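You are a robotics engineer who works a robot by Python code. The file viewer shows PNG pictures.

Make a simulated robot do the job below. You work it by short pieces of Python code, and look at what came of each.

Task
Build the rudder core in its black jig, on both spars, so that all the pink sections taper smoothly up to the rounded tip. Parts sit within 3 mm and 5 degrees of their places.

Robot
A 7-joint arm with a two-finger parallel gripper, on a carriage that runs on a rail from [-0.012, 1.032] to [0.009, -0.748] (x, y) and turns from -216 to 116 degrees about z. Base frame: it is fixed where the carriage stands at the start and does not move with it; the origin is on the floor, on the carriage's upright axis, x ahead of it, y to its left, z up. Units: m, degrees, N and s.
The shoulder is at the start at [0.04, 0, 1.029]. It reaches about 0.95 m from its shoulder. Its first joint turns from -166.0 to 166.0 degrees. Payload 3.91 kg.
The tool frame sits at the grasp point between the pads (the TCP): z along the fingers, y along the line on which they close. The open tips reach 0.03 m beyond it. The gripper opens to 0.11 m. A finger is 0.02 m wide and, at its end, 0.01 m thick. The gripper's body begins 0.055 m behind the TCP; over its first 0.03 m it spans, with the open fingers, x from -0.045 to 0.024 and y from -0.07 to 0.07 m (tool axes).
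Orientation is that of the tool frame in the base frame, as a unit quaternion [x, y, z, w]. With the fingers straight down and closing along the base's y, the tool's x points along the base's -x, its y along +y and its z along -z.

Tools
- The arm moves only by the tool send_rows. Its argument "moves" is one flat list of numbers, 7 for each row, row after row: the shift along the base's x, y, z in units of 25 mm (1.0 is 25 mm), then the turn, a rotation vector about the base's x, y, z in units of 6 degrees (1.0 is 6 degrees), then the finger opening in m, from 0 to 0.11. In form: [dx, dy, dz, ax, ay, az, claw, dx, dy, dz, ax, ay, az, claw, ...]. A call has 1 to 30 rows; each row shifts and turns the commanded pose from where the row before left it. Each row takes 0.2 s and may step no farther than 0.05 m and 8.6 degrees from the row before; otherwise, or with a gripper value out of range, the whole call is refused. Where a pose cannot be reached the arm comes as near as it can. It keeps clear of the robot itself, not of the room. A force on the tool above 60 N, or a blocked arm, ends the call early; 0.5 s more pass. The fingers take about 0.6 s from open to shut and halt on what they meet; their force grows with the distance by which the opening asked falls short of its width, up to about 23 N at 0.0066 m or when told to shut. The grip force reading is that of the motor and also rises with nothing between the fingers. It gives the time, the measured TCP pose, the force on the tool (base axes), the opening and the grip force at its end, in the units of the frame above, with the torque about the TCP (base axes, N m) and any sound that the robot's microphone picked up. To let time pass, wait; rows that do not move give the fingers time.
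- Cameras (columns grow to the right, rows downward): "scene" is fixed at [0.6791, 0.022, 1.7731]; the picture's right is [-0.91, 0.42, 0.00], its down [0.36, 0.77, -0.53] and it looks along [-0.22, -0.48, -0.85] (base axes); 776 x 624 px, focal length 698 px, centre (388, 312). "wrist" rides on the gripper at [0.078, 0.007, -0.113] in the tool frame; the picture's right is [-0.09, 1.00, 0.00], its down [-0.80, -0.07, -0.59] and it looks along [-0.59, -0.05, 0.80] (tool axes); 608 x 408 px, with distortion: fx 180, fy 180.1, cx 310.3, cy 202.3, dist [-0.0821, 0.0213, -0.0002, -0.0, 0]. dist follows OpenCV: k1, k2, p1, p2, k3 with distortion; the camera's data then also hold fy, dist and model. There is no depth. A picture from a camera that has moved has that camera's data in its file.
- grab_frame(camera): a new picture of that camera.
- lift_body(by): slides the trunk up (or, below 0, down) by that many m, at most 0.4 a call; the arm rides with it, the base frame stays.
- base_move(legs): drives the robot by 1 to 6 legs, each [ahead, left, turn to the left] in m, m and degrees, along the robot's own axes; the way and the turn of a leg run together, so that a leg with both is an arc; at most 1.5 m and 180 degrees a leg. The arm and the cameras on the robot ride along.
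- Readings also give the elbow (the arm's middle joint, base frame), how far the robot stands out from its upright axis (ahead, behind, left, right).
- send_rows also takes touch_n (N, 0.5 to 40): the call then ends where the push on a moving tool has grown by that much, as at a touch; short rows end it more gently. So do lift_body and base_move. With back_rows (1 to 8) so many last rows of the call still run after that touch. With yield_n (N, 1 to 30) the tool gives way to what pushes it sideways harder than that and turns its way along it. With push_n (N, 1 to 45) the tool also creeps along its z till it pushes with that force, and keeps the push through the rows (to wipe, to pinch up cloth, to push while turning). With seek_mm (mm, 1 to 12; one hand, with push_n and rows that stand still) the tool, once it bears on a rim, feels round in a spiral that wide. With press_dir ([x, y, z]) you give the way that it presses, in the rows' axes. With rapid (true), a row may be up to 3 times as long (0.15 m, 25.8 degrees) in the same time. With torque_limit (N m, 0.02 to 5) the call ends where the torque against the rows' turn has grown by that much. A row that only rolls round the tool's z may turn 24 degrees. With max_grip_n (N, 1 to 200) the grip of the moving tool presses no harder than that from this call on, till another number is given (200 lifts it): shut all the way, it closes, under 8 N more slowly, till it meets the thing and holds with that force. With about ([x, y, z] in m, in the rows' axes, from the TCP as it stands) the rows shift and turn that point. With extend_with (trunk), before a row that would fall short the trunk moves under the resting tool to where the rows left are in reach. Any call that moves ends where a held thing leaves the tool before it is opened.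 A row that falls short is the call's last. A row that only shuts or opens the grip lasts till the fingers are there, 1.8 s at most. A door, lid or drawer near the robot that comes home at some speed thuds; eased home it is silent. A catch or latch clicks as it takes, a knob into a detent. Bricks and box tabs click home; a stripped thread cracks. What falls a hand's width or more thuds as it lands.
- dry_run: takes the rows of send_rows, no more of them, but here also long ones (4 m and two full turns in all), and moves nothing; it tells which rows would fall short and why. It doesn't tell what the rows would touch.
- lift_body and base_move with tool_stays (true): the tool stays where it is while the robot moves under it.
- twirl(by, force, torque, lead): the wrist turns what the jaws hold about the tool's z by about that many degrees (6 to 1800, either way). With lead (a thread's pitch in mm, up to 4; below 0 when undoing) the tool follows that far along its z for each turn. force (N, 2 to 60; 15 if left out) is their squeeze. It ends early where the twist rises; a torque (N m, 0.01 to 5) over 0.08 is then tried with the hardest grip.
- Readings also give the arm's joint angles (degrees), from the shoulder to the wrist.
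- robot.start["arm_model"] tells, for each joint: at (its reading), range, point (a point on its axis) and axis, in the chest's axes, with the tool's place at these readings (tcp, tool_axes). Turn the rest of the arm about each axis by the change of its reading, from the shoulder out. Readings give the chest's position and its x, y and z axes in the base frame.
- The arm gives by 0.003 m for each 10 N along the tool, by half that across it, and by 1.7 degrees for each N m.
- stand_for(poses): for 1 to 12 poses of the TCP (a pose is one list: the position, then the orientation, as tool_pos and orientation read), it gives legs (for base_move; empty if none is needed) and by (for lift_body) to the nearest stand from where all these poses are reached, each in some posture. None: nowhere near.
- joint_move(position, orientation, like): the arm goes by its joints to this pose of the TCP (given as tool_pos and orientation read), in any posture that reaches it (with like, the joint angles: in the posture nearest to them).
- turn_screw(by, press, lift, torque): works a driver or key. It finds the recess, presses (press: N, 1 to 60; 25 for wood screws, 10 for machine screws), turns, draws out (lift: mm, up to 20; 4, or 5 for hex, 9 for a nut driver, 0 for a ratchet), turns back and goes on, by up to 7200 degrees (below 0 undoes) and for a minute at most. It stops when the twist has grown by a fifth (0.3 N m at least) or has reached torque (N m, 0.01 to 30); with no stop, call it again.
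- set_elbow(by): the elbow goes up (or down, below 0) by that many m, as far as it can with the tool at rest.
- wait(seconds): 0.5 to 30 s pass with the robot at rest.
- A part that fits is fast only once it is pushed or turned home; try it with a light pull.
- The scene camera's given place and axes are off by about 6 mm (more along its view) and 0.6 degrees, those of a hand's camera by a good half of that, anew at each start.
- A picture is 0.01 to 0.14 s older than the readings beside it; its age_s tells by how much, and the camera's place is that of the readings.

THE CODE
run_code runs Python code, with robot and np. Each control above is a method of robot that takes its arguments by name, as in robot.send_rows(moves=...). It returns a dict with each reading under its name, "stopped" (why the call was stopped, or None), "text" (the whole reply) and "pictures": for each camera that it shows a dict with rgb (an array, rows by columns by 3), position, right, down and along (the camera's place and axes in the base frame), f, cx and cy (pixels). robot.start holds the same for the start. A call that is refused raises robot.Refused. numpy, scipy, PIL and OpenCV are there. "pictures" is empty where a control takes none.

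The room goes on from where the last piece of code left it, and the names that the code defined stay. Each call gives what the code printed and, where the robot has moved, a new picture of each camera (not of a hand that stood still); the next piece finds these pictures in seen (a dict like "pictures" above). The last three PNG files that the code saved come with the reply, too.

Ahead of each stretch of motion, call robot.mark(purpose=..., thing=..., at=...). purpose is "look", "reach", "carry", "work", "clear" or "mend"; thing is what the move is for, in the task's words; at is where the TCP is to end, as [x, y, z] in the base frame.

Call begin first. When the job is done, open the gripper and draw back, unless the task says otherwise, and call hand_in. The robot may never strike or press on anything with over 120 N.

Request:
begin()

```text
The code runs in /workdir/runs/start0.
time_s: 0.0
tool_pos: [0.0441, -0.4257, 1.1421]
orientation: [0.0, 1.0, 0.001, 0.0]
contact_force: [-0.2, 0.1, -0.9]
torque: [0.01, 0.03, 0.03]
finger_gap: 0.1099
grip_force: 0.1
joint angles: [57.8, 5.5, -34.1, 100.6, 3.2, 74.9, -92.6]
elbow: [0.056, -0.0659, 1.4065]
trunk travel left (down, up): [-0.474, 0.116]
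robot x, y, heading: [-0.0041, 0.003, -0.1]
stands out: [0.209, 0.209, 1.244, 0.959]
chest position: [0.0001, 0.0002, 1.028]
chest axes: [[1.0, 0.0, 0.0], [0.0, 1.0, 0.0], [0.0, 0.0, 1.0]]
at 0 s; pictures: scene, wrist
```

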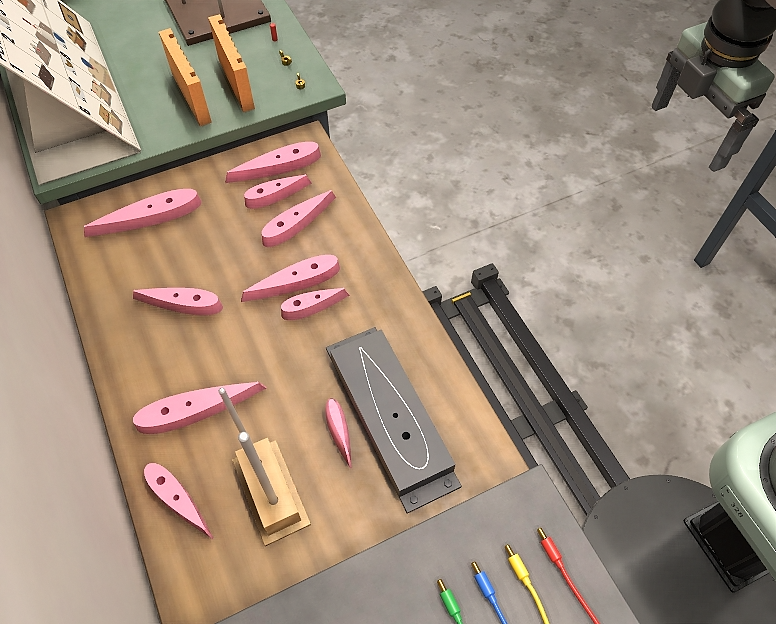

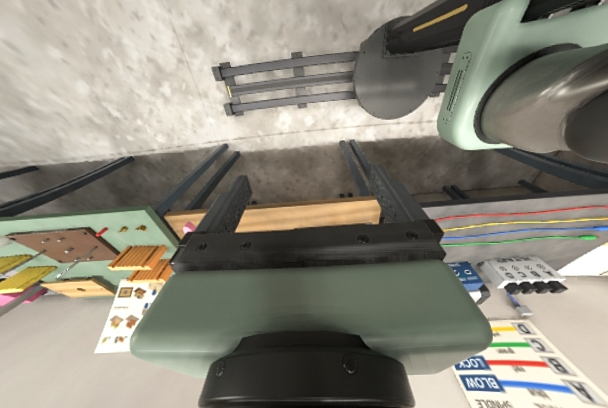

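```python
import json, os
from PIL import Image
s=robot.start
for k,v in s.items():
    if k!='pictures': print(k, v)
for c,p in s['pictures'].items():
    print(c,{k:v for k,v in p.items() if k!='rgb'})
print([m for m in dir(robot) if not m.startswith('_')])
print(os.listdir('.'))
im=Image.fromarray(s['pictures']['scene']['rgb'])
im.crop((60,120,380,340)).resize((1280,880),Image.LANCZOS).save('a.png')
im.crop((110,310,480,560)).resize((1480,1000),Image.LANCZOS).save('b.png')
```

```text
stopped None
text time_s: 0.0
tool_pos: [0.0441, -0.4257, 1.1421]
orientation: [0.0, 1.0, 0.001, 0.0]
contact_force: [-0.2, 0.1, -0.9]
torque: [0.01, 0.03, 0.03]
finger_gap: 0.1099
grip_force: 0.1
joint angles: [57.8, 5.5, -34.1, 100.6, 3.2, 74.9, -92.6]
elbow: [0.056, -0.0659, 1.4065]
trunk travel left (down, up): [-0.474, 0.116]
robot x, y, heading: [-0.0041, 0.003, -0.1]
stands out: [0.209, 0.209, 1.244, 0.959]
chest position: [0.0001, 0.0002, 1.028]
chest axes: [[1.0, 0.0, 0.0], [0.0, 1.0, 0.0], [0.0, 0.0, 1.0]]
time_s 0.0
tool_pos [0.0441, -0.4257, 1.1421]
orientation [0.0, 1.0, 0.001, 0.0]
contact_force [-0.2, 0.1, -0.9]
torque [0.01, 0.03, 0.03]
finger_gap 0.1099
grip_force 0.1
joint angles [57.8, 5.5, -34.1, 100.6, 3.2, 74.9, -92.6]
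elbow [0.056, -0.0659, 1.4065]
trunk travel left (down, up) [-0.474, 0.116]
robot x, y, heading [-0.0041, 0.003, -0.1]
stands out [0.209, 0.209, 1.244, 0.959]
chest position [0.0001, 0.0002, 1.028]
chest axes [[1.0, 0.0, 0.0], [0.0, 1.0, 0.0], [0.0, 0.0, 1.0]]
arm_model {'at': [57.77, 5.51, -34.1, 100.57, 3.2, 74.9, -92.57], 'range': [[-164.0, 164.0], [-84.0, 118.0], [-147.0, 147.0], [2.0, 147.0], [-164.0, 164.0], [-115.0, 115.0], [-172.0, 172.0]], 'point': [[0.04, 0.0, -0.16], [0.04, 0.0, 0.0], [0.0458, -0.0093, 0.1135], [0.0581, -0.0685, 0.3752], [0.0548, -0.1895, 0.3817], [0.0442, -0.4256, 0.3179], [0.0442, -0.4256, 0.2479]], 'axis': [[0.0, 0.0, -1.0], [0.8459, 0.5334, 0.0], [0.0512, -0.0812, 0.9954], [0.9981, -0.0304, -0.0538], [-0.0434, -0.9645, -0.2606], [0.999, -0.045, 0.0001], [0.0001, 0.0001, -1.0]], 'slides': [False, False, False, False, False, False, False], 'tcp': [0.0442, -0.4256, 0.1129], 'tool_axes': [[-1.0, 0.0001, -0.0001], [0.0001, 1.0, 0.0001], [0.0001, 0.0001, -1.0]]}
scene {'position': array([0.6791, 0.022 , 1.7731]), 'right': array([-0.9055,  0.4244,  0.    ]), 'down': array([ 0.3611,  0.7703, -0.5256]), 'along': array([-0.2231, -0.4759, -0.8507]), 'f': 698.4, 'cx': 388.0, 'cy': 312.0, 'age_s': 0.082}
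wrist {'position': array([-0.0333, -0.4181,  1.2552]), 'right': array([ 8.830e-02,  9.961e-01, -3.000e-04]), 'down': array([ 0.8011, -0.0709,  0.5944]), 'along': array([ 0.5921, -0.0527, -0.8041]), 'f': 180.0, 'cx': 310.3, 'cy': 202.3, 'fy': 180.1, 'dist': array([-0.0821,  0.0213, -0.0002, -0.    ,  0.    ]), 'model': 'radial', 'age_s': 0.07}
['Refused', 'start']
['now.json', '.link', '.new', '.mark', '.shown', 'printed.txt', 'pics']
at 0 s; pictures: a.png, b.png
```

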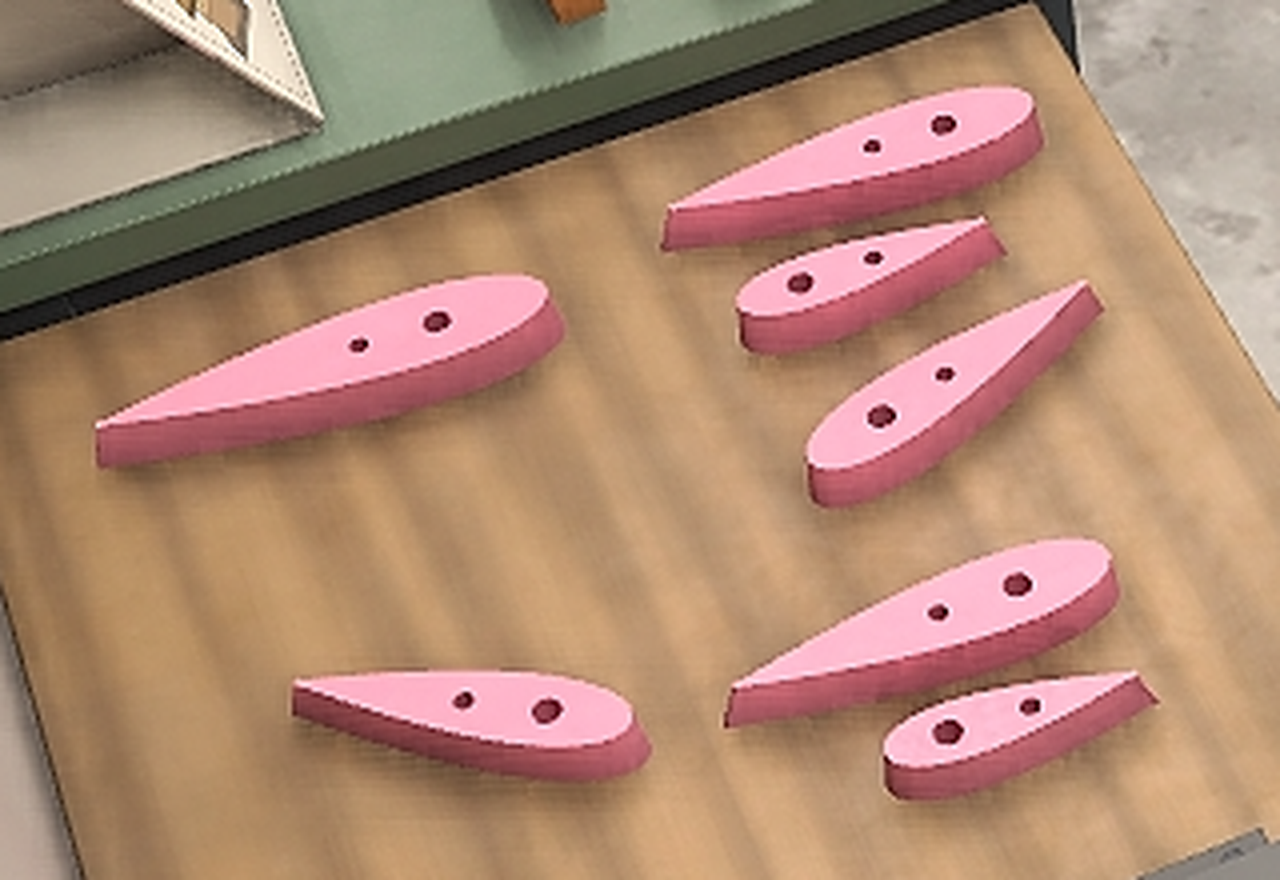

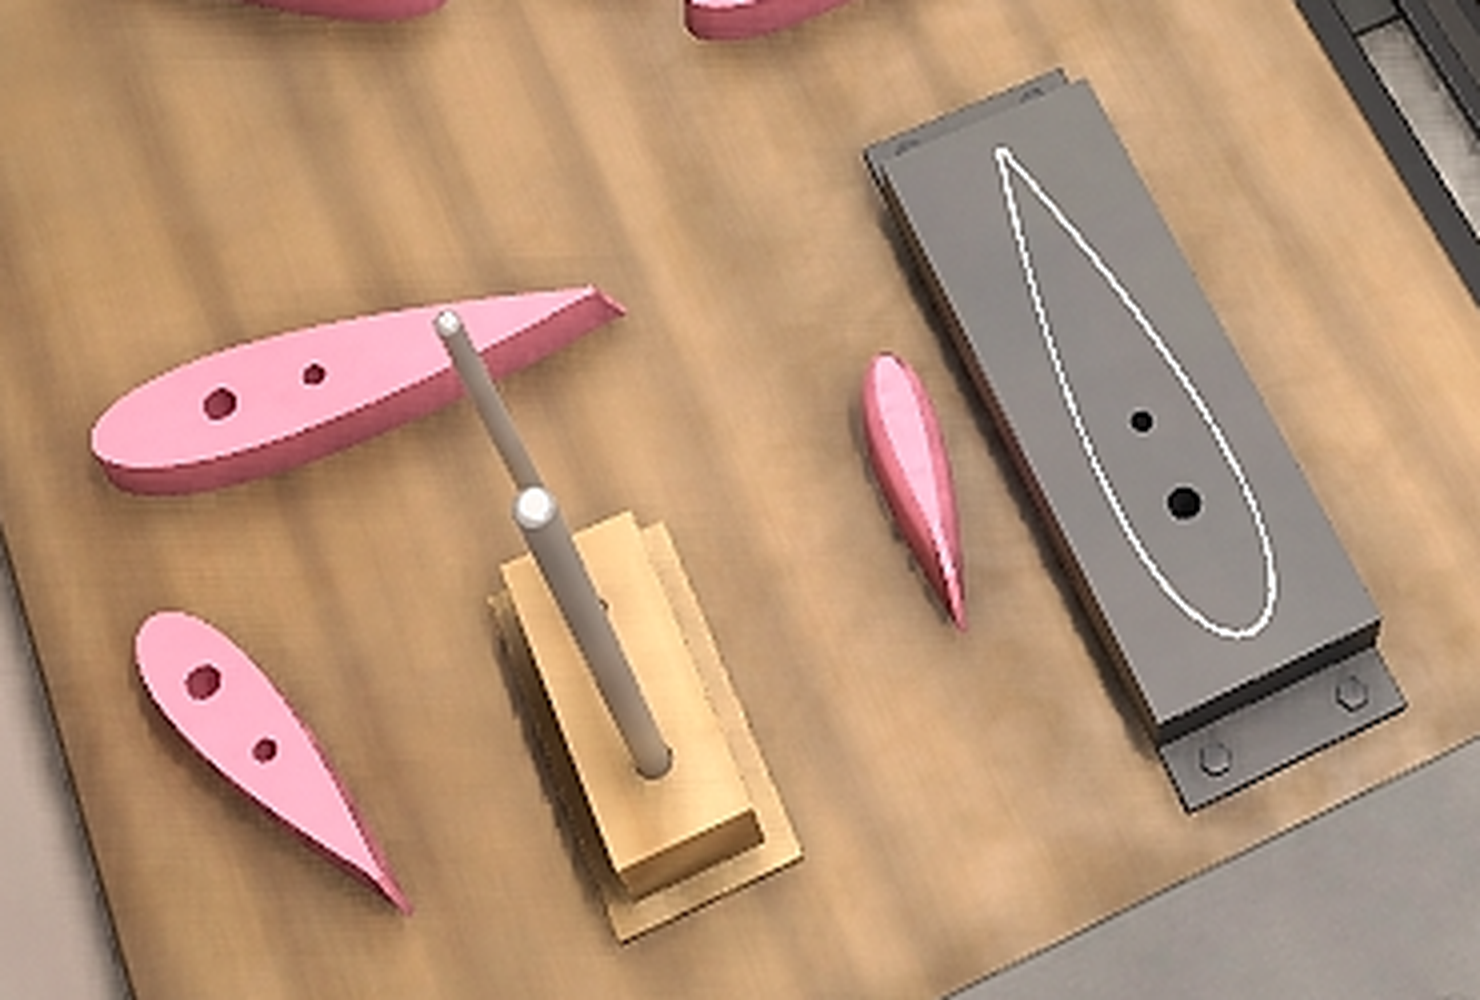

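```python
import cv2
from scipy.spatial.transform import Rotation as Rot
from scipy.optimize import least_squares
def avg(cam,n=8):
    fr=[]
    for i in range(n):
        r=robot.grab_frame(camera=cam)
        p=r['pictures'][cam]
        fr.append(p['rgb'].astype(np.float32))
    q=dict(p); q['rgb']=np.mean(fr,0); q['std']=np.std(fr,0).mean()
    return q
S0=avg('scene',12); W0=avg('wrist',12)
print(S0['std'],W0['std'])
def crop(p,box,k,name,gamma=1):
    a=np.clip(p['rgb'],0,255)
    a=(255*(a/255.)**gamma).astype(np.uint8)
    im=Image.fromarray(a).crop(box)
    im=im.resize((im.width*k,im.height*k),Image.BICUBIC); im.save(name)
crop(W0,(0,120,608,408),3,'a.png')
crop(S0,(0,0,400,200),4,'b.png')
crop(S0,(190,370,350,560),7,'c.png')
```

```text
0.73005503 4.7183914
at 0 s; pictures: a.png, b.png, c.png
```

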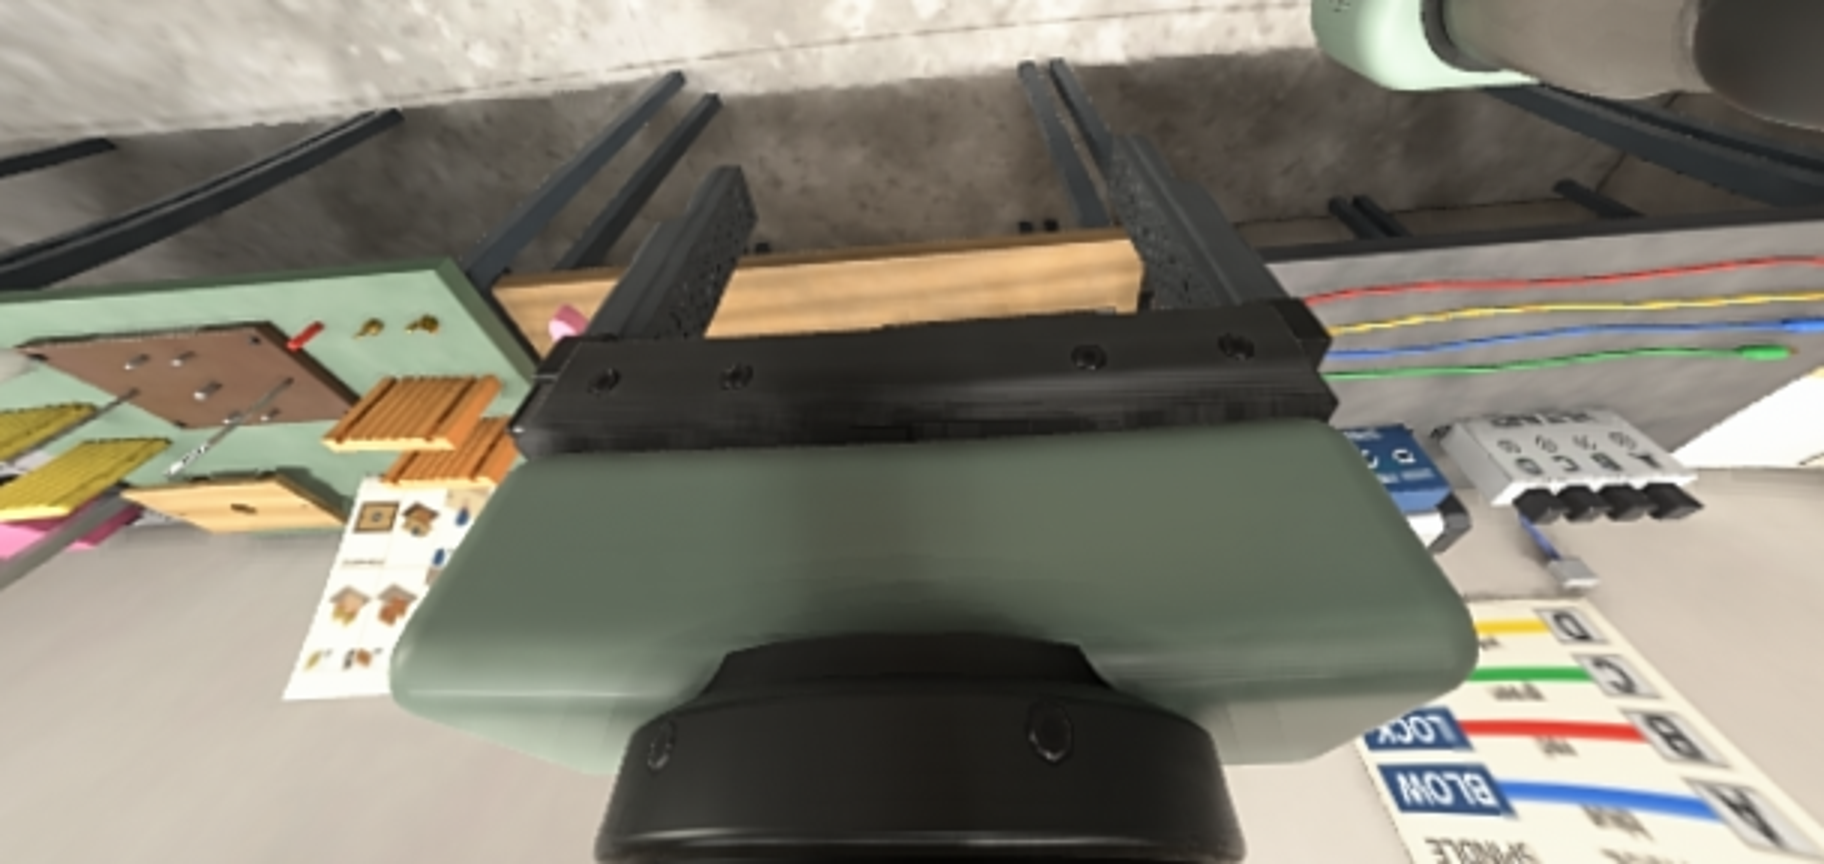

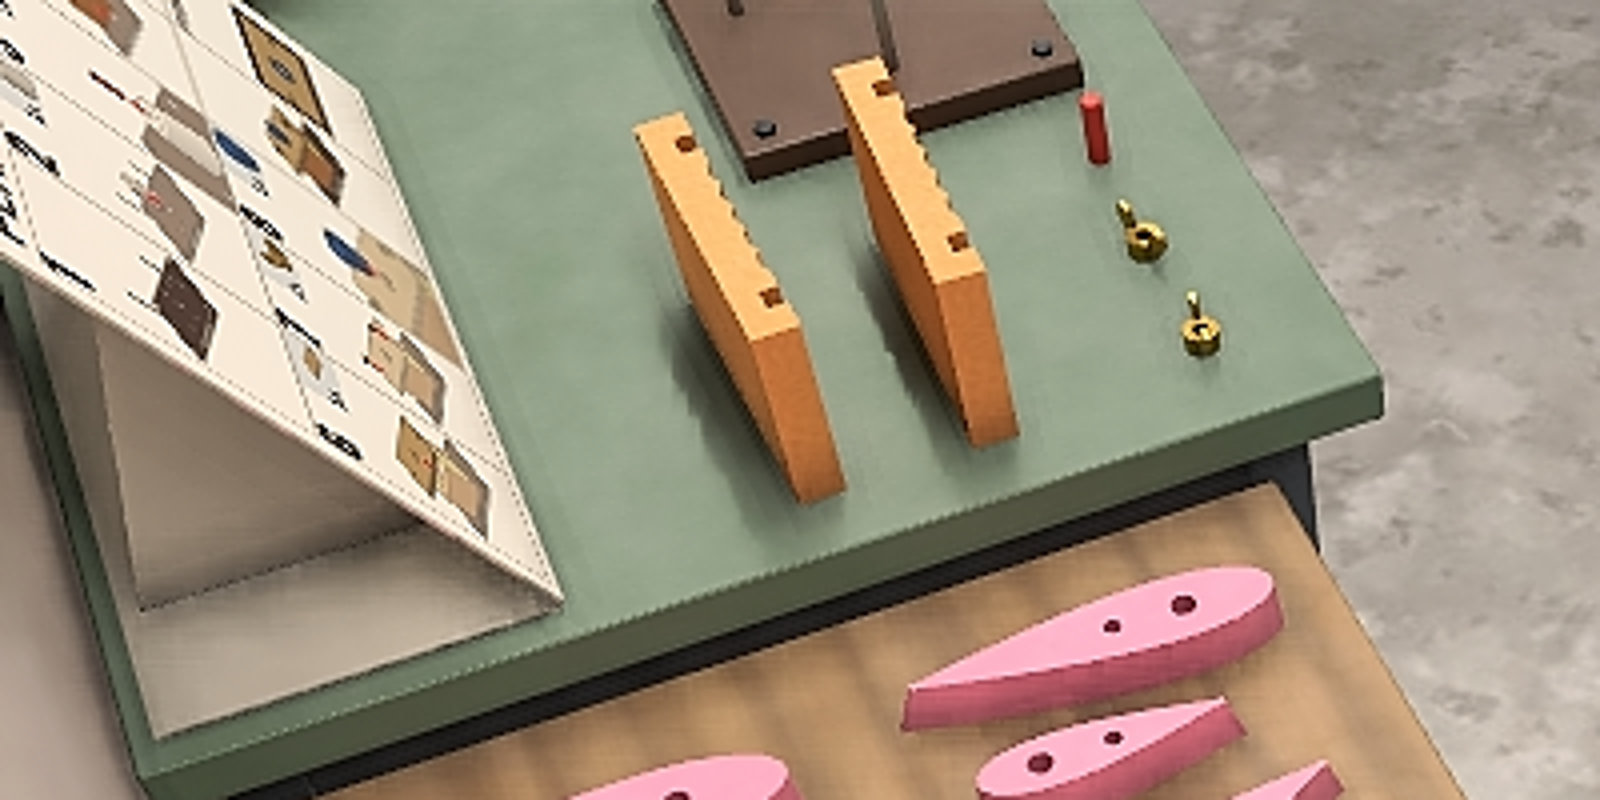

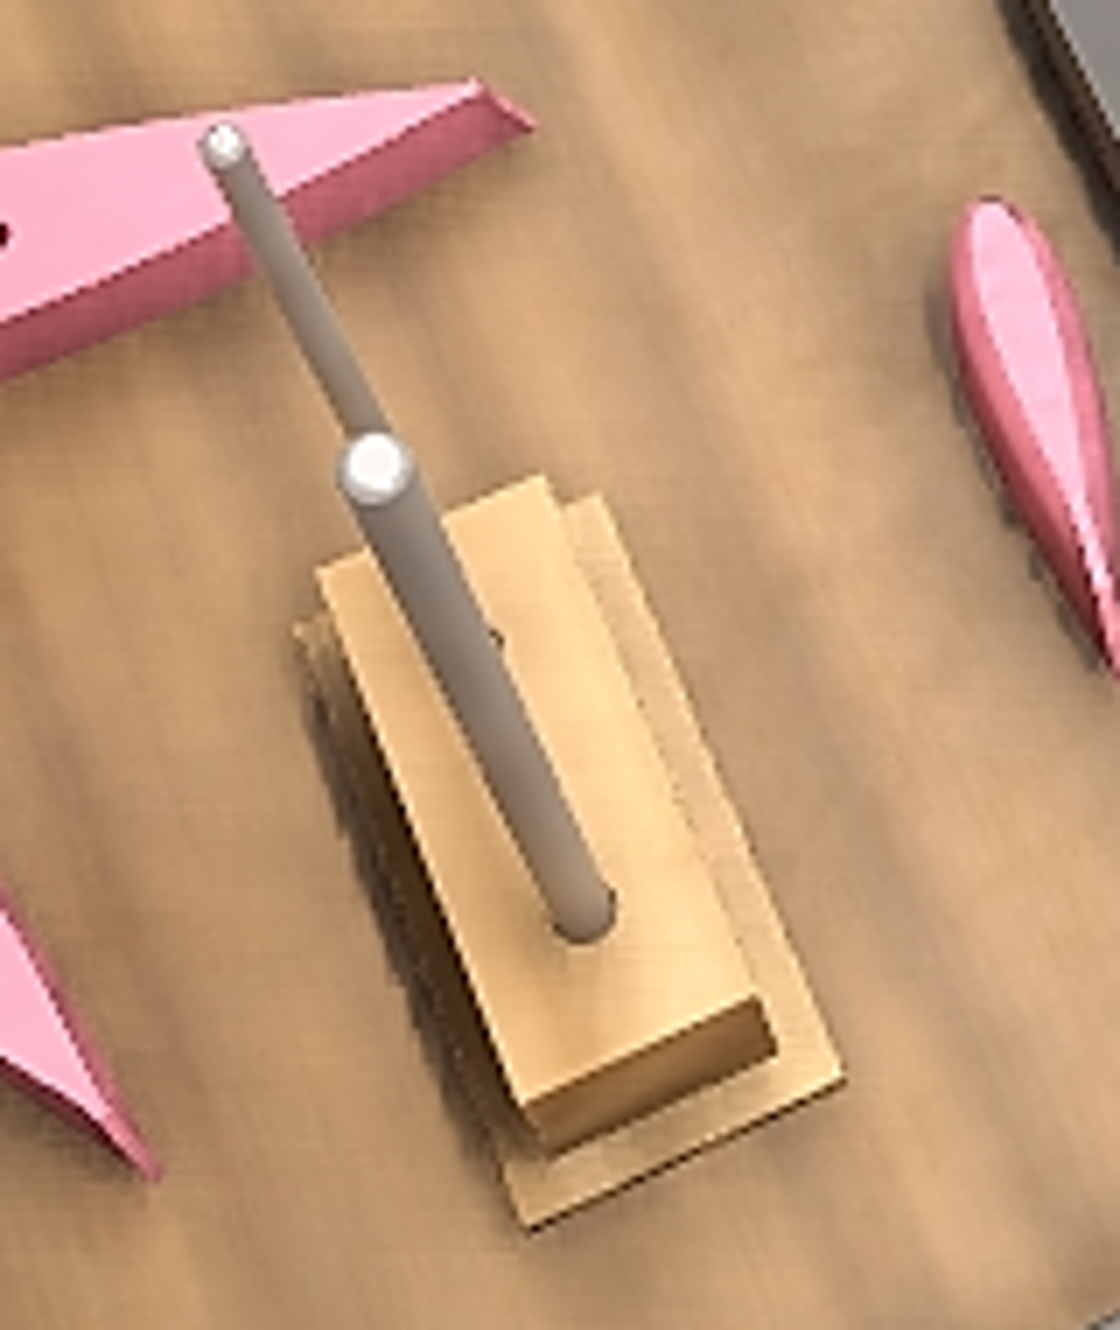

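```python
def ray(p,u,v):
    u=np.atleast_1d(np.array(u,float)); v=np.atleast_1d(np.array(v,float))
    if 'dist' in p:
        K=np.array([[p['f'],0,p['cx']],[0,p['fy'],p['cy']],[0,0,1]])
        n=cv2.undistortPointsIter(np.stack([u,v],1).reshape(-1,1,2),K,np.array(p['dist']),None,None,(3,100,1e-10)).reshape(-1,2)
    else:
        n=np.stack([(u-p['cx'])/p['f'],(v-p['cy'])/p['f']],1)
    d=n[:,:1]*p['right']+n[:,1:]*p['down']+p['along']
    return d/np.linalg.norm(d,axis=1,keepdims=True)
def proj(p,P):
    P=np.atleast_2d(P)-p['position']
    z=P@p['along']; x=P@p['right']/z; y=P@p['down']/z
    if 'dist' in p:
        k1,k2,p1,p2,k3=p['dist']; r2=x*x+y*y; g=1+k1*r2+k2*r2*r2+k3*r2**3
        x,y=x*g+2*p1*x*y+p2*(r2+2*x*x), y*g+p1*(r2+2*y*y)+2*p2*x*y
        return np.stack([p['f']*x+p['cx'],p['fy']*y+p['cy']],1)
    return np.stack([p['f']*x+p['cx'],p['f']*y+p['cy']],1)
def onz(p,u,v,z):
    d=ray(p,u,v); t=(z-p['position'][2])/d[:,2]
    return np.squeeze(p['position']+t[:,None]*d)
def tri(obs):
    A=np.zeros((3,3));b=np.zeros(3)
    for p,u,v in obs:
        d=ray(p,u,v)[0]; M=np.eye(3)-np.outer(d,d); A+=M; b+=M@p['position']
    X=np.linalg.solve(A,b)
    return X,[np.round(proj(p,X)[0]-[u,v],1) for p,u,v in obs]
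np.set_printoptions(precision=4,suppress=True,linewidth=150)
print(tri([(S0,317.5,120),(W0,164.2,216.2)]))
print(tri([(S0,345,93.5),(W0,148.5,209)]))
print(tri([(S0,300,84),(W0,141,228)]))
print(tri([(S0,273,25),(W0,106,229)]))
```

```text
(array([ 0.3494, -1.0192,  0.7607]), [array([0.5, 2.1]), array([-1.2,  0.5])])
(array([ 0.2853, -1.0191,  0.7997]), [array([0.8, 4.5]), array([-3. ,  1.1])])
(array([ 0.3579, -1.0835,  0.81  ]), [array([0.1, 0.6]), array([-0.4,  0.2])])
(array([ 0.353 , -1.2469,  0.8184]), [array([0.9, 8.6]), array([-6.4,  2.2])])
at 0 s; pictures: none, as the robot has not moved
```

```python
def ortho(p,z,xr,yr,res,name=None,grid=0.05):
    xs=np.arange(xr[1],xr[0],-res); ys=np.arange(yr[1],yr[0],-res)
    X,Y=np.meshgrid(xs,ys,indexing='ij')
    uv=proj(p,np.stack([X.ravel(),Y.ravel(),np.full(X.size,z)],1)).astype(np.float32)
    im=cv2.remap(np.clip(p['rgb'],0,255).astype(np.uint8),uv[:,0].reshape(X.shape),uv[:,1].reshape(X.shape),cv2.INTER_CUBIC)
    if name:
        o=im.copy()
        if grid:
          for x in np.arange(np.ceil(xr[0]/grid)*grid,xr[1],grid):
            r=int(round((xr[1]-x)/res)); cv2.line(o,(0,r),(o.shape[1],r),(0,255,255),1); cv2.putText(o,'%.3f'%x,(2,r-2),0,0.45,(0,0,255),1)
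          for y in np.arange(np.ceil(yr[0]/grid)*grid,yr[1],grid):
            c=int(round((yr[1]-y)/res)); cv2.line(o,(c,0),(c,o.shape[0]),(0,255,255),1); cv2.putText(o,'%.3f'%y,(c+2,12),0,0.45,(0,0,255),1)
        Image.fromarray(o).save(name)
    return im
_=ortho(S0,0.775,(0.25,0.9),(-1.1,-0.2),0.0006,'a.png')
print(robot.stand_for(poses=[[0.45,-0.4,1.05,0,1,0,0],[0.7,-0.95,0.78,0,1,0,0],[0.75,-0.35,0.78,0,1,0,0],[0.4,-0.95,0.78,0,1,0,0],[0.65,-0.35,1.1,0,1,0,0]]))
```

```text
{'stopped': None, 'text': 'legs: None\nby: None', 'legs': None, 'by': None, 'pictures': {}}
at 0 s; pictures: scene, wrist, a.png
```

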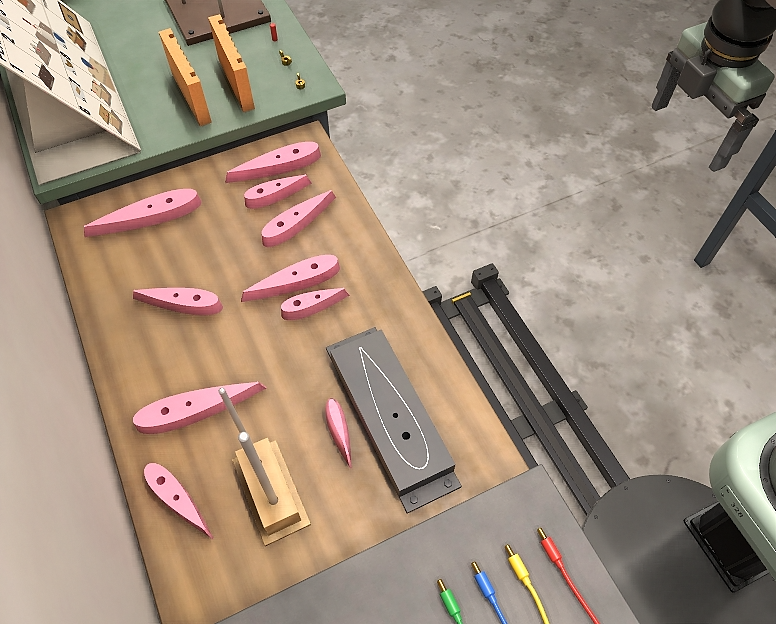

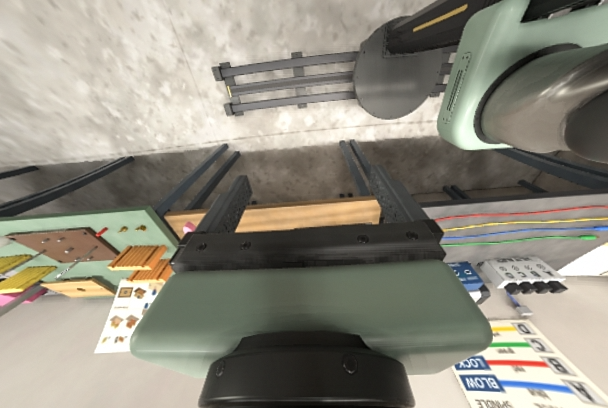

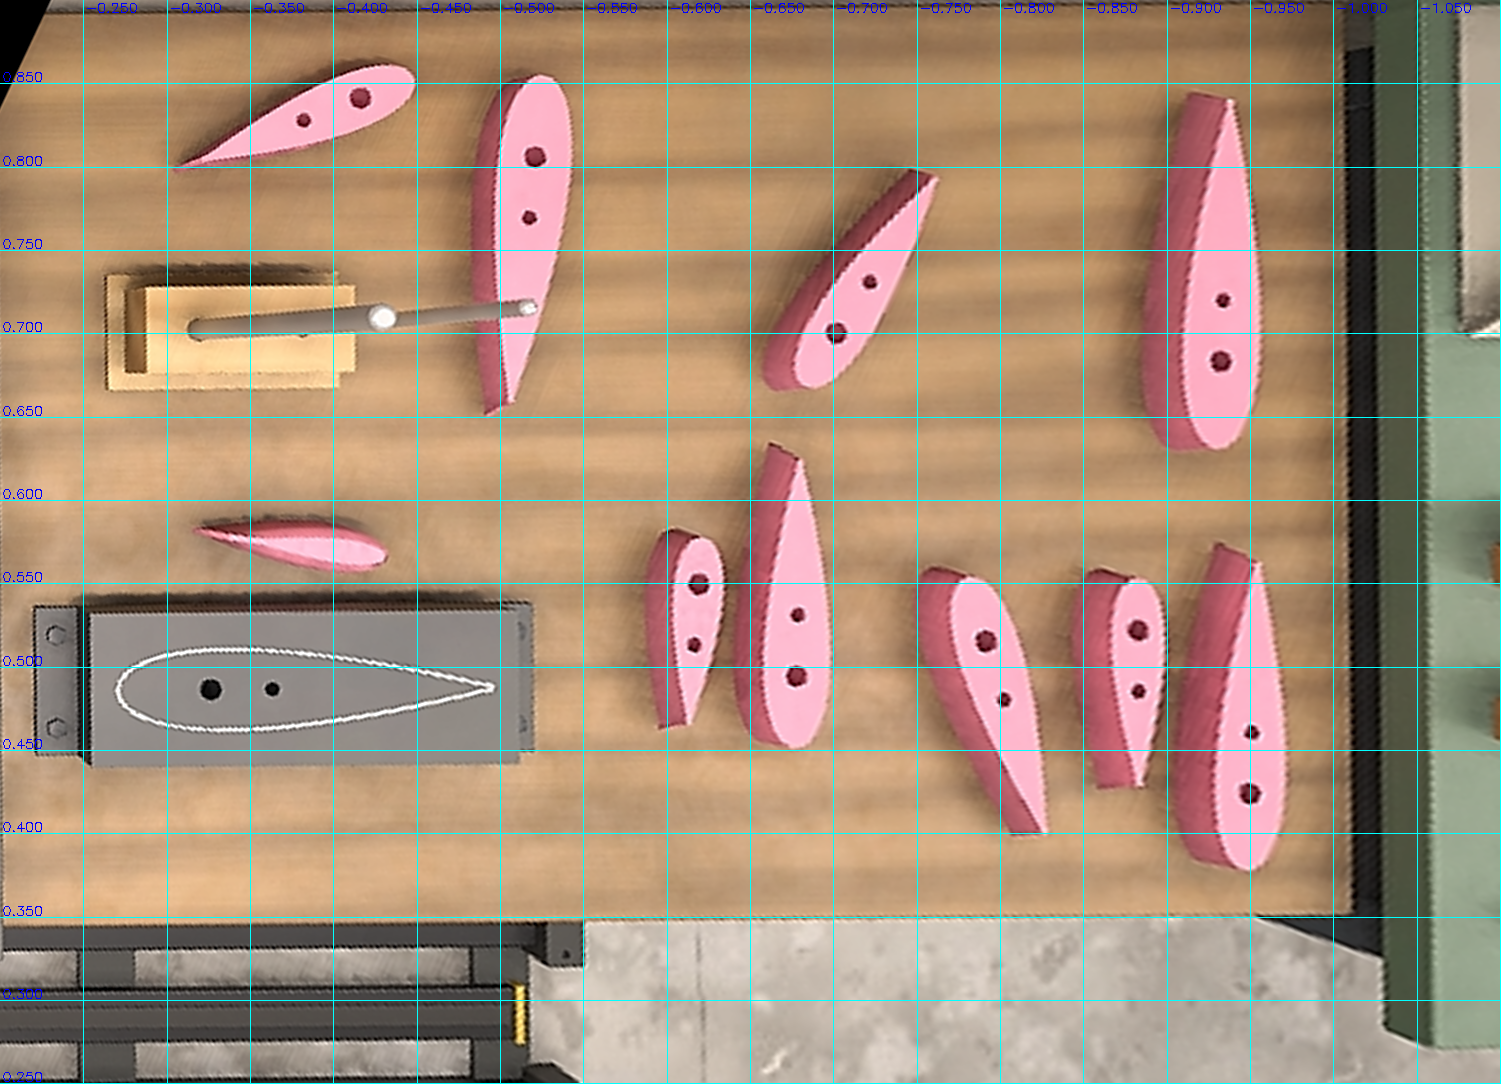

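```python
AM=robot.start['arm_model']
Q0=np.array(AM['at']); QR=np.array(AM['range']); PT=np.array(AM['point']); AX=np.array(AM['axis']); AX/=np.linalg.norm(AX,axis=1,keepdims=True)
TCP0=np.array(AM['tcp']); TA0=np.array(AM['tool_axes']).T
def rodr(a,t):
    K=np.array([[0,-a[2],a[1]],[a[2],0,-a[0]],[-a[1],a[0],0]]); return np.eye(3)+np.sin(t)*K+(1-np.cos(t))*K@K
def fk(q,chest,full=False):
    R=np.eye(3); t=np.array(chest,float); pts=[];axs=[]
    for i in range(7):
        pts.append(R@PT[i]+t); axs.append(R@AX[i])
        Ri=rodr(AX[i],np.radians(q[i]-Q0[i]))
        t=t+R@(PT[i]-Ri@PT[i]); R=R@Ri
    p=R@TCP0+t; Rt=R@TA0
    return (p,Rt,np.array(pts),np.array(axs)) if full else (p,Rt)
def ik(p,R,chest,q0,w=0.0005,marg=6,qref=None):
    if qref is None: qref=q0
    def f(q):
        pp,RR=fk(q,chest)
        return np.r_[(pp-p)*1000,Rot.from_matrix(RR@R.T).as_rotvec()*300,w*(q-qref)*10]
    lo=QR[:,0]+marg; hi=QR[:,1]-marg
    s=least_squares(f,np.clip(q0,lo+.01,hi-.01),bounds=(lo,hi),x_scale=50)
    return s.x,np.linalg.norm(s.fun[:6])
def Rlean(az,th,top=True):
    l=np.array([np.cos(np.radians(az)),np.sin(np.radians(az)),0]); Z=np.array([0,0,1.]); t=np.radians(th)
    z=-l*np.sin(t)-Z*np.cos(t); x=-l*np.cos(t)+Z*np.sin(t)
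    if not top: x=-x
    return np.stack([x,np.cross(z,x),z],1)
rng=np.random.default_rng(0)
def allik(p,R,chest,n=16):
    out=[]
    for i in range(n):
        q0=np.array([rng.uniform(-60,80),rng.uniform(0,60),rng.uniform(-50,50),80,rng.uniform(-150,150),rng.uniform(-90,90),rng.uniform(-150,150)])
        q,e=ik(p,R,chest,q0,qref=np.array([q0[0],30,0,80,q0[4]*.5,0,q0[6]*.5]))
        if e<0.3 and not any(np.abs(q-o).max()<25 for o in out): out.append(q)
    return out
ch=[0.006,-0.5,1.118]
tests={'jigTE_hi':((0.487,-0.385,1.04),270),'jigTE_lo':((0.487,-0.385,0.82),270),'jigLE_hi':((0.487,-0.31,1.04),90),'jigLE_lo':((0.487,-0.31,0.80),90),
'A':((0.665,-0.932,0.775),180),'B':((0.745,-0.515,0.775),174),'C':((0.41,-0.95,0.775),180),'D':((0.48,-0.678,0.775),180),'G':((0.825,-0.375,0.775),111)}
for k,(g,az) in tests.items():
    R=Rlean(az,45); p=np.array(g)-0.02*R[:,2]
    print(k)
    for q in allik(p,R,ch,10): print('   ',np.round(q))
crop(S0,(630,0,776,190),6,'a.png',0.7)
crop(W0,(150,140,470,290),5,'b.png',0.5)
```

```text
jigTE_hi
    [ 63.  63.  85. 117. 153. -45. -63.]
    [ 45.  32.  48. 117.  31.  46.  66.]
    [  12.   23.    7.  117. -128.  -58. -131.]
    [ 15.  24.  11. 117.  51.  57.  50.]
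    [ -11.   24.  -19.  117. -120.  -66. -137.]
jigTE_lo
    [ 28.  56.  26. 114.  48.  31.  33.]
    [ 46.  69.  49. 114.  -5.  22.  78.]
    [ 39.  63.  40. 114.  20.  24.  56.]
    [  4.  52.  -3. 114.  73.  50.  17.]
    [  -0.   53.   -7.  114. -104.  -52. -164.]
    [  27.   56.   25.  114. -130.  -32. -148.]
jigLE_hi
    [-46.  38. -11.  92. -29.  81. -42.]
    [-20.  40.  27.  92. -46.  92. -28.]
    [-34.  37.   6.  92. 143. -85. 145.]
    [  96.  -78.   90.   92. -147.  -83.   85.]
    [ -83.   71.  -82.   92. -154.  -80.   91.]
jigLE_lo
    [-45.  64.  -9.  88. -29.  63. -30.]
    [-26.  65.  18.  88. 128. -74. 165.]
    [ -76.   84.  -59.   88. -149.  -63.  107.]
    [-44.  63.  -8.  88. 150. -63. 150.]
A
    [  17.   86.  -51.   68.  -57.  -59. -107.]
    [47. 74.  7. 68. 78. 25. 64.]
    [  37.   74.  -12.   68.  -85.  -36. -118.]
    [57. 76. 25. 68. 50. 16. 77.]
B
    [-22.  70. -30.  91. 157.  23.  52.]
    [  15.   67.   21.   91. -150.   27.  -41.]
    [ -27.   73.  -38.   91.  -29.  -26. -114.]
    [ 27.  74.  38.  91.  37. -34. 116.]
C
    [  62.   62.   -5.  101.  -82.  -44. -155.]
    [ 63.  61.  -3. 101.  98.  43.  25.]
    [ 98.  74.  42. 101.  37.   8.  58.]
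    [101.  76.  46. 101.  11.   6.  82.]
    [  13.  108.  -78.  101.  -30. -104. -115.]
D
    [ -15.   77.  -47.  131.  -30.  -78. -137.]
    [ 27.  57.  -6. 131. 149.  54.   1.]
    [  95.   96.   60.  131. -158.   44. -114.]
    [ 86.  82.  51. 131.  10. -39.  91.]
    [  12.   60.  -20.  131.  -33.  -61. -166.]
G
at 0 s; pictures: a.png, b.png
```

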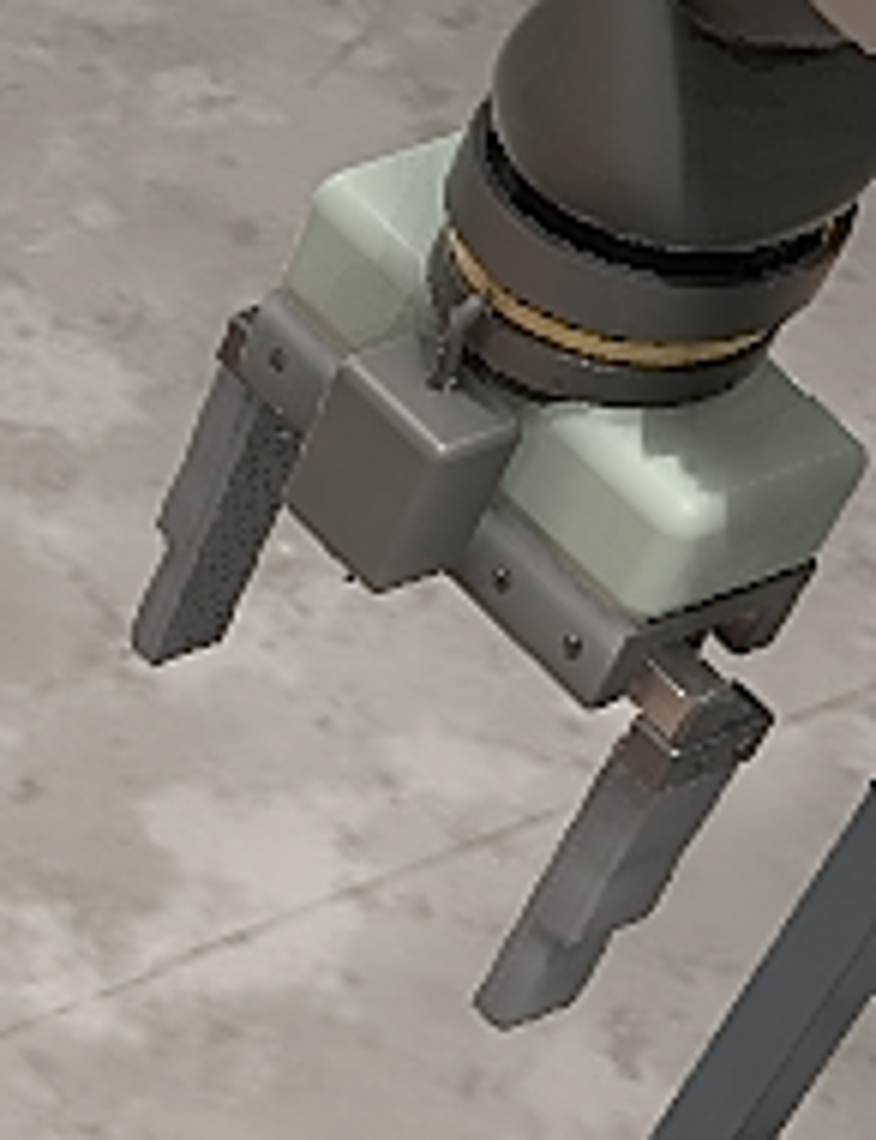

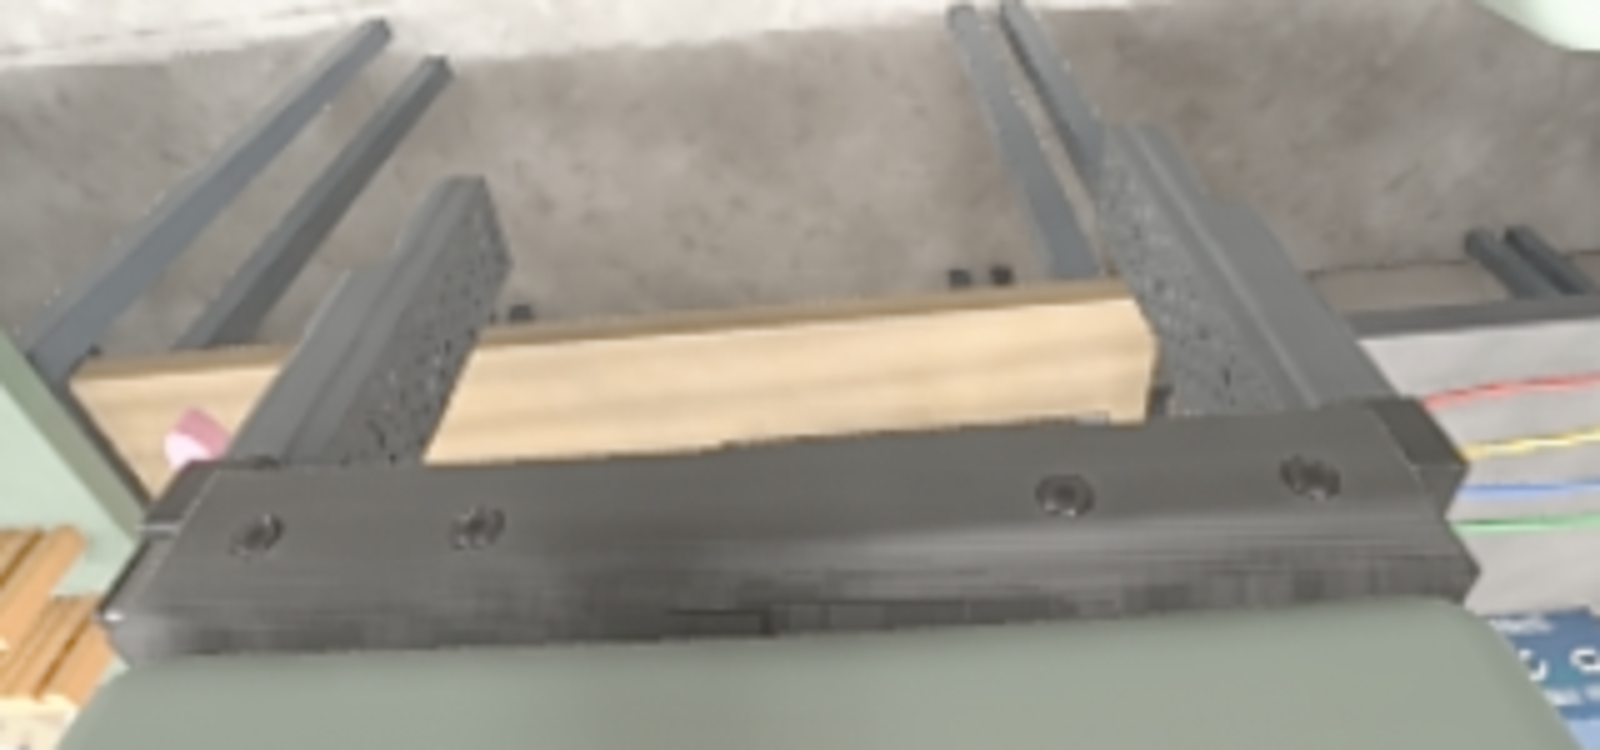

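```python
ST={'r':robot.start}
LOG=[]
def upd(r):
    ST['r']=r
    return r
def cur():
    r=ST['r']; return np.array(r['tool_pos'],float),Rot.from_quat(r['orientation']).as_matrix()
def show(r=None):
    r=r or ST['r']
    print('stop:',r['stopped'],'| t',r['time_s'],'pos',r['tool_pos'],'q',r['orientation'],'F',r['contact_force'],'T',r['torque'],'gap',r['finger_gap'],'grip',r['grip_force'],'\n   J',r['joint angles'],'elbow',r['elbow'])
    extra=[k for k in r if k not in robot.start and k not in('pictures','text')]
    if extra: print('   ',{k:r[k] for k in extra})
def rows_from(poses,gaps,p0,R0):
    rows=[];p=p0;R=R0
    for (pp,RR),g in zip(poses,gaps):
        rows.append(list((pp-p)/0.025)+list(np.degrees(Rot.from_matrix(RR@R.T).as_rotvec())/6)+[float(g)]); p=pp;R=RR
    return [float(x) for r in rows for x in r]
from scipy.interpolate import PchipInterpolator, CubicSpline
def path(wps,p0,R0,v=0.04,w=7.0,ease=True,nmin=1):
    # wps: list of (p,R); smooth curve through them, step limits v (m) and w (deg) per row
    P=[p0]+[np.array(a[0],float) for a in wps]; Rs=[R0]+[a[1] for a in wps]
    rv=[Rot.from_matrix(Rs[i+1]@Rs[i].T).as_rotvec() for i in range(len(wps))]
    d=[max(np.linalg.norm(P[i+1]-P[i])/v,np.degrees(np.linalg.norm(rv[i]))/w,1e-3) for i in range(len(wps))]
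    s=np.r_[0,np.cumsum(d)]
    fp=PchipInterpolator(s,np.array(P)) 
    def at(t):
        i=min(np.searchsorted(s,t,side='right')-1,len(wps)-1); a=(t-s[i])/d[i]
        return fp(t),Rot.from_rotvec(rv[i]*a).as_matrix()@Rs[i]
    n=max(nmin,int(np.ceil(s[-1])))
    while True:
        wt=np.ones(n)
        if ease and n>=4: wt[0]=.5; wt[-1]=.35; wt[-2]=.75
        ts=np.cumsum(wt)/wt.sum()*s[-1]
        out=[at(t) for t in ts]
        pp=[(p0,R0)]+out
        dv=max(np.linalg.norm(pp[i+1][0]-pp[i][0]) for i in range(n)); dw=max(np.degrees(Rot.from_matrix(pp[i+1][1]@pp[i][1].T).magnitude()) for i in range(n))
        if dv<=min(v*1.15,0.0495) and dw<=min(w*1.15,8.5): return out
        n+=1
def go(wps,gap,v=0.04,w=7.0,dry=False,ease=True,start=None,gap0=None,nmin=1,**kw):
    p0,R0=start if start is not None else cur()
    ps=path(wps,p0,R0,v,w,ease,nmin)
    gaps=[gap]*len(ps) if gap0 is None else list(np.linspace(gap0,gap,len(ps)+1)[1:])
    mv=rows_from(ps,gaps,p0,R0)
    if dry:
        r=robot.dry_run(moves=mv[:210]); print(len(ps),'rows;',r['text']); return r
    for i in range(0,len(mv),210):
        r=upd(robot.send_rows(moves=mv[i:i+210],**kw))
        if r['stopped']: break
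    ST['cmd']=ps[-1]; ST['gap']=gap
    show(r); return r
VIEWS={}
def snap(name,n=10,scene=True):
    w=avg('wrist',n); p,R=cur(); w['tp']=p; w['tR']=R; w['gap']=ST['r']['finger_gap']
    VIEWS[name]={'w':w}
    if scene: VIEWS[name]['s']=avg('scene',3)
    return w
def Rv(az):  # fingers down, camera side toward azimuth az
    x=np.array([np.cos(np.radians(az)),np.sin(np.radians(az)),0]); z=np.array([0,0,-1.]); return np.stack([x,np.cross(z,x),z],1)
W0['tp'],W0['tR']=cur(); VIEWS['v0']={'w':W0,'s':S0}
robot.mark(purpose='reach',thing='thick spar',at=[0.70,-0.315,1.06])
show(upd(robot.base_move(legs=[[0.006,-0.5,0]])))
show(upd(robot.lift_body(by=0.08)))
print(ST['r']['text'])
go([((0.30,-0.88,1.17),Rv(200)),((0.50,-0.76,1.10),Rv(220))],0.08,dry=True)
```

```text
stop: None | t 3.0 pos [0.0512, -0.9279, 1.1416] q [-0.001, 1.0, 0.0, 0.0] F [0.4, 0.3, -0.4] T [-0.01, 0.0, -0.04] gap 0.1099 grip 0.0 
   J [57.8, 5.5, -34.1, 100.6, 3.2, 74.9, -92.6] elbow [0.0619, -0.5739, 1.4037]
stop: None | t 4.5 pos [0.051, -0.9282, 1.221] q [-0.001, 1.0, 0.0, 0.0] F [-0.5, 0.5, 1.3] T [0.01, 0.0, -0.02] gap 0.1099 grip 0.0 
   J [57.8, 5.5, -34.1, 100.7, 3.2, 74.8, -92.6] elbow [0.0619, -0.5701, 1.486]
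time_s: 4.5
tool_pos: [0.051, -0.9282, 1.221]
orientation: [-0.001, 1.0, 0.0, 0.0]
contact_force: [-0.5, 0.5, 1.3]
torque: [0.01, 0.0, -0.02]
finger_gap: 0.1099
grip_force: 0.0
joint angles: [57.8, 5.5, -34.1, 100.7, 3.2, 74.8, -92.6]
elbow: [0.0619, -0.5701, 1.486]
trunk travel left (down, up): [-0.554, 0.036]
robot x, y, heading: [0.0049, -0.5051, 0.2]
stands out: [0.209, 0.209, 1.746, 0.495]
chest position: [0.0048, -0.504, 1.1091]
chest axes: [[1.0, 0.0032, 0.0], [-0.0032, 1.0, 0.0], [0.0, 0.0, 1.0]]
13 rows; every row is in reach
at 5 s; pictures: scene, wrist
```

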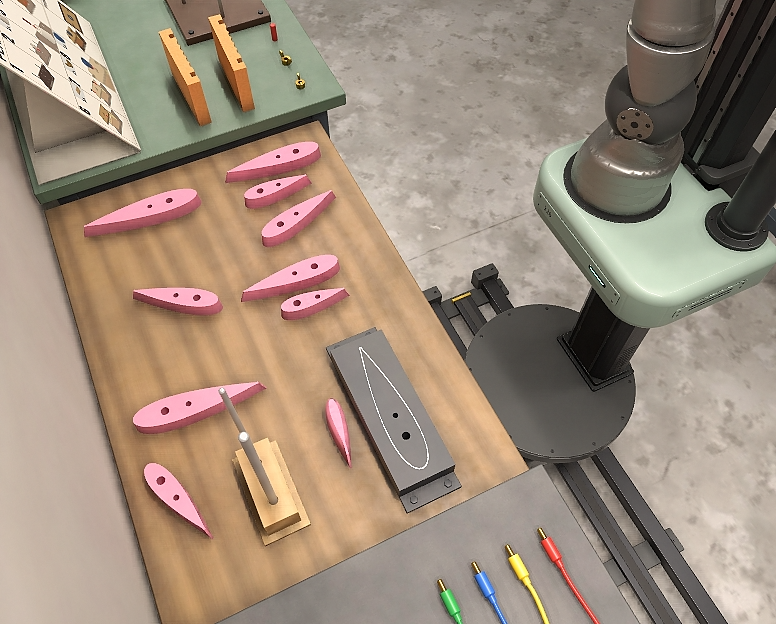

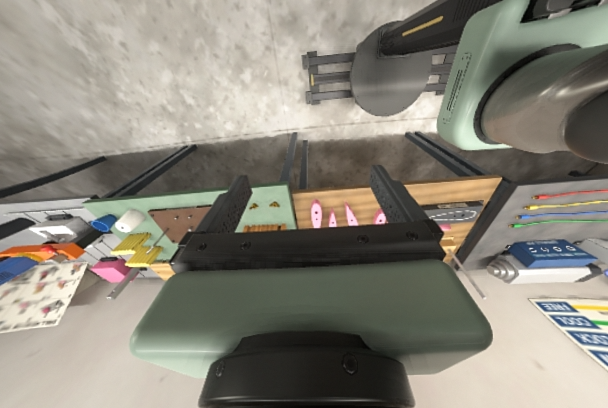

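```python
snap('v1')
go([((0.30,-0.88,1.17),Rv(200)),((0.52,-0.76,1.10),Rv(222))],0.08,gap0=0.11)
w=snap('v2')
crop(w,(0,0,608,260),3,'a.png')
```

```text
stop: None | t 7.8 pos [0.5194, -0.7589, 1.1023] q [-0.359, 0.933, 0.001, -0.002] F [0.9, -0.6, -0.6] T [-0.03, 0.01, 0.0] gap 0.0801 grip 0.1 
   J [23.3, 26.0, -7.0, 90.7, 3.2, 63.6, -73.0] elbow [0.2293, -0.5868, 1.4369]
    {"joints allow a turn about the tool's z of": [290.0, -110.0]}
at 8 s; pictures: scene, wrist, a.png
```

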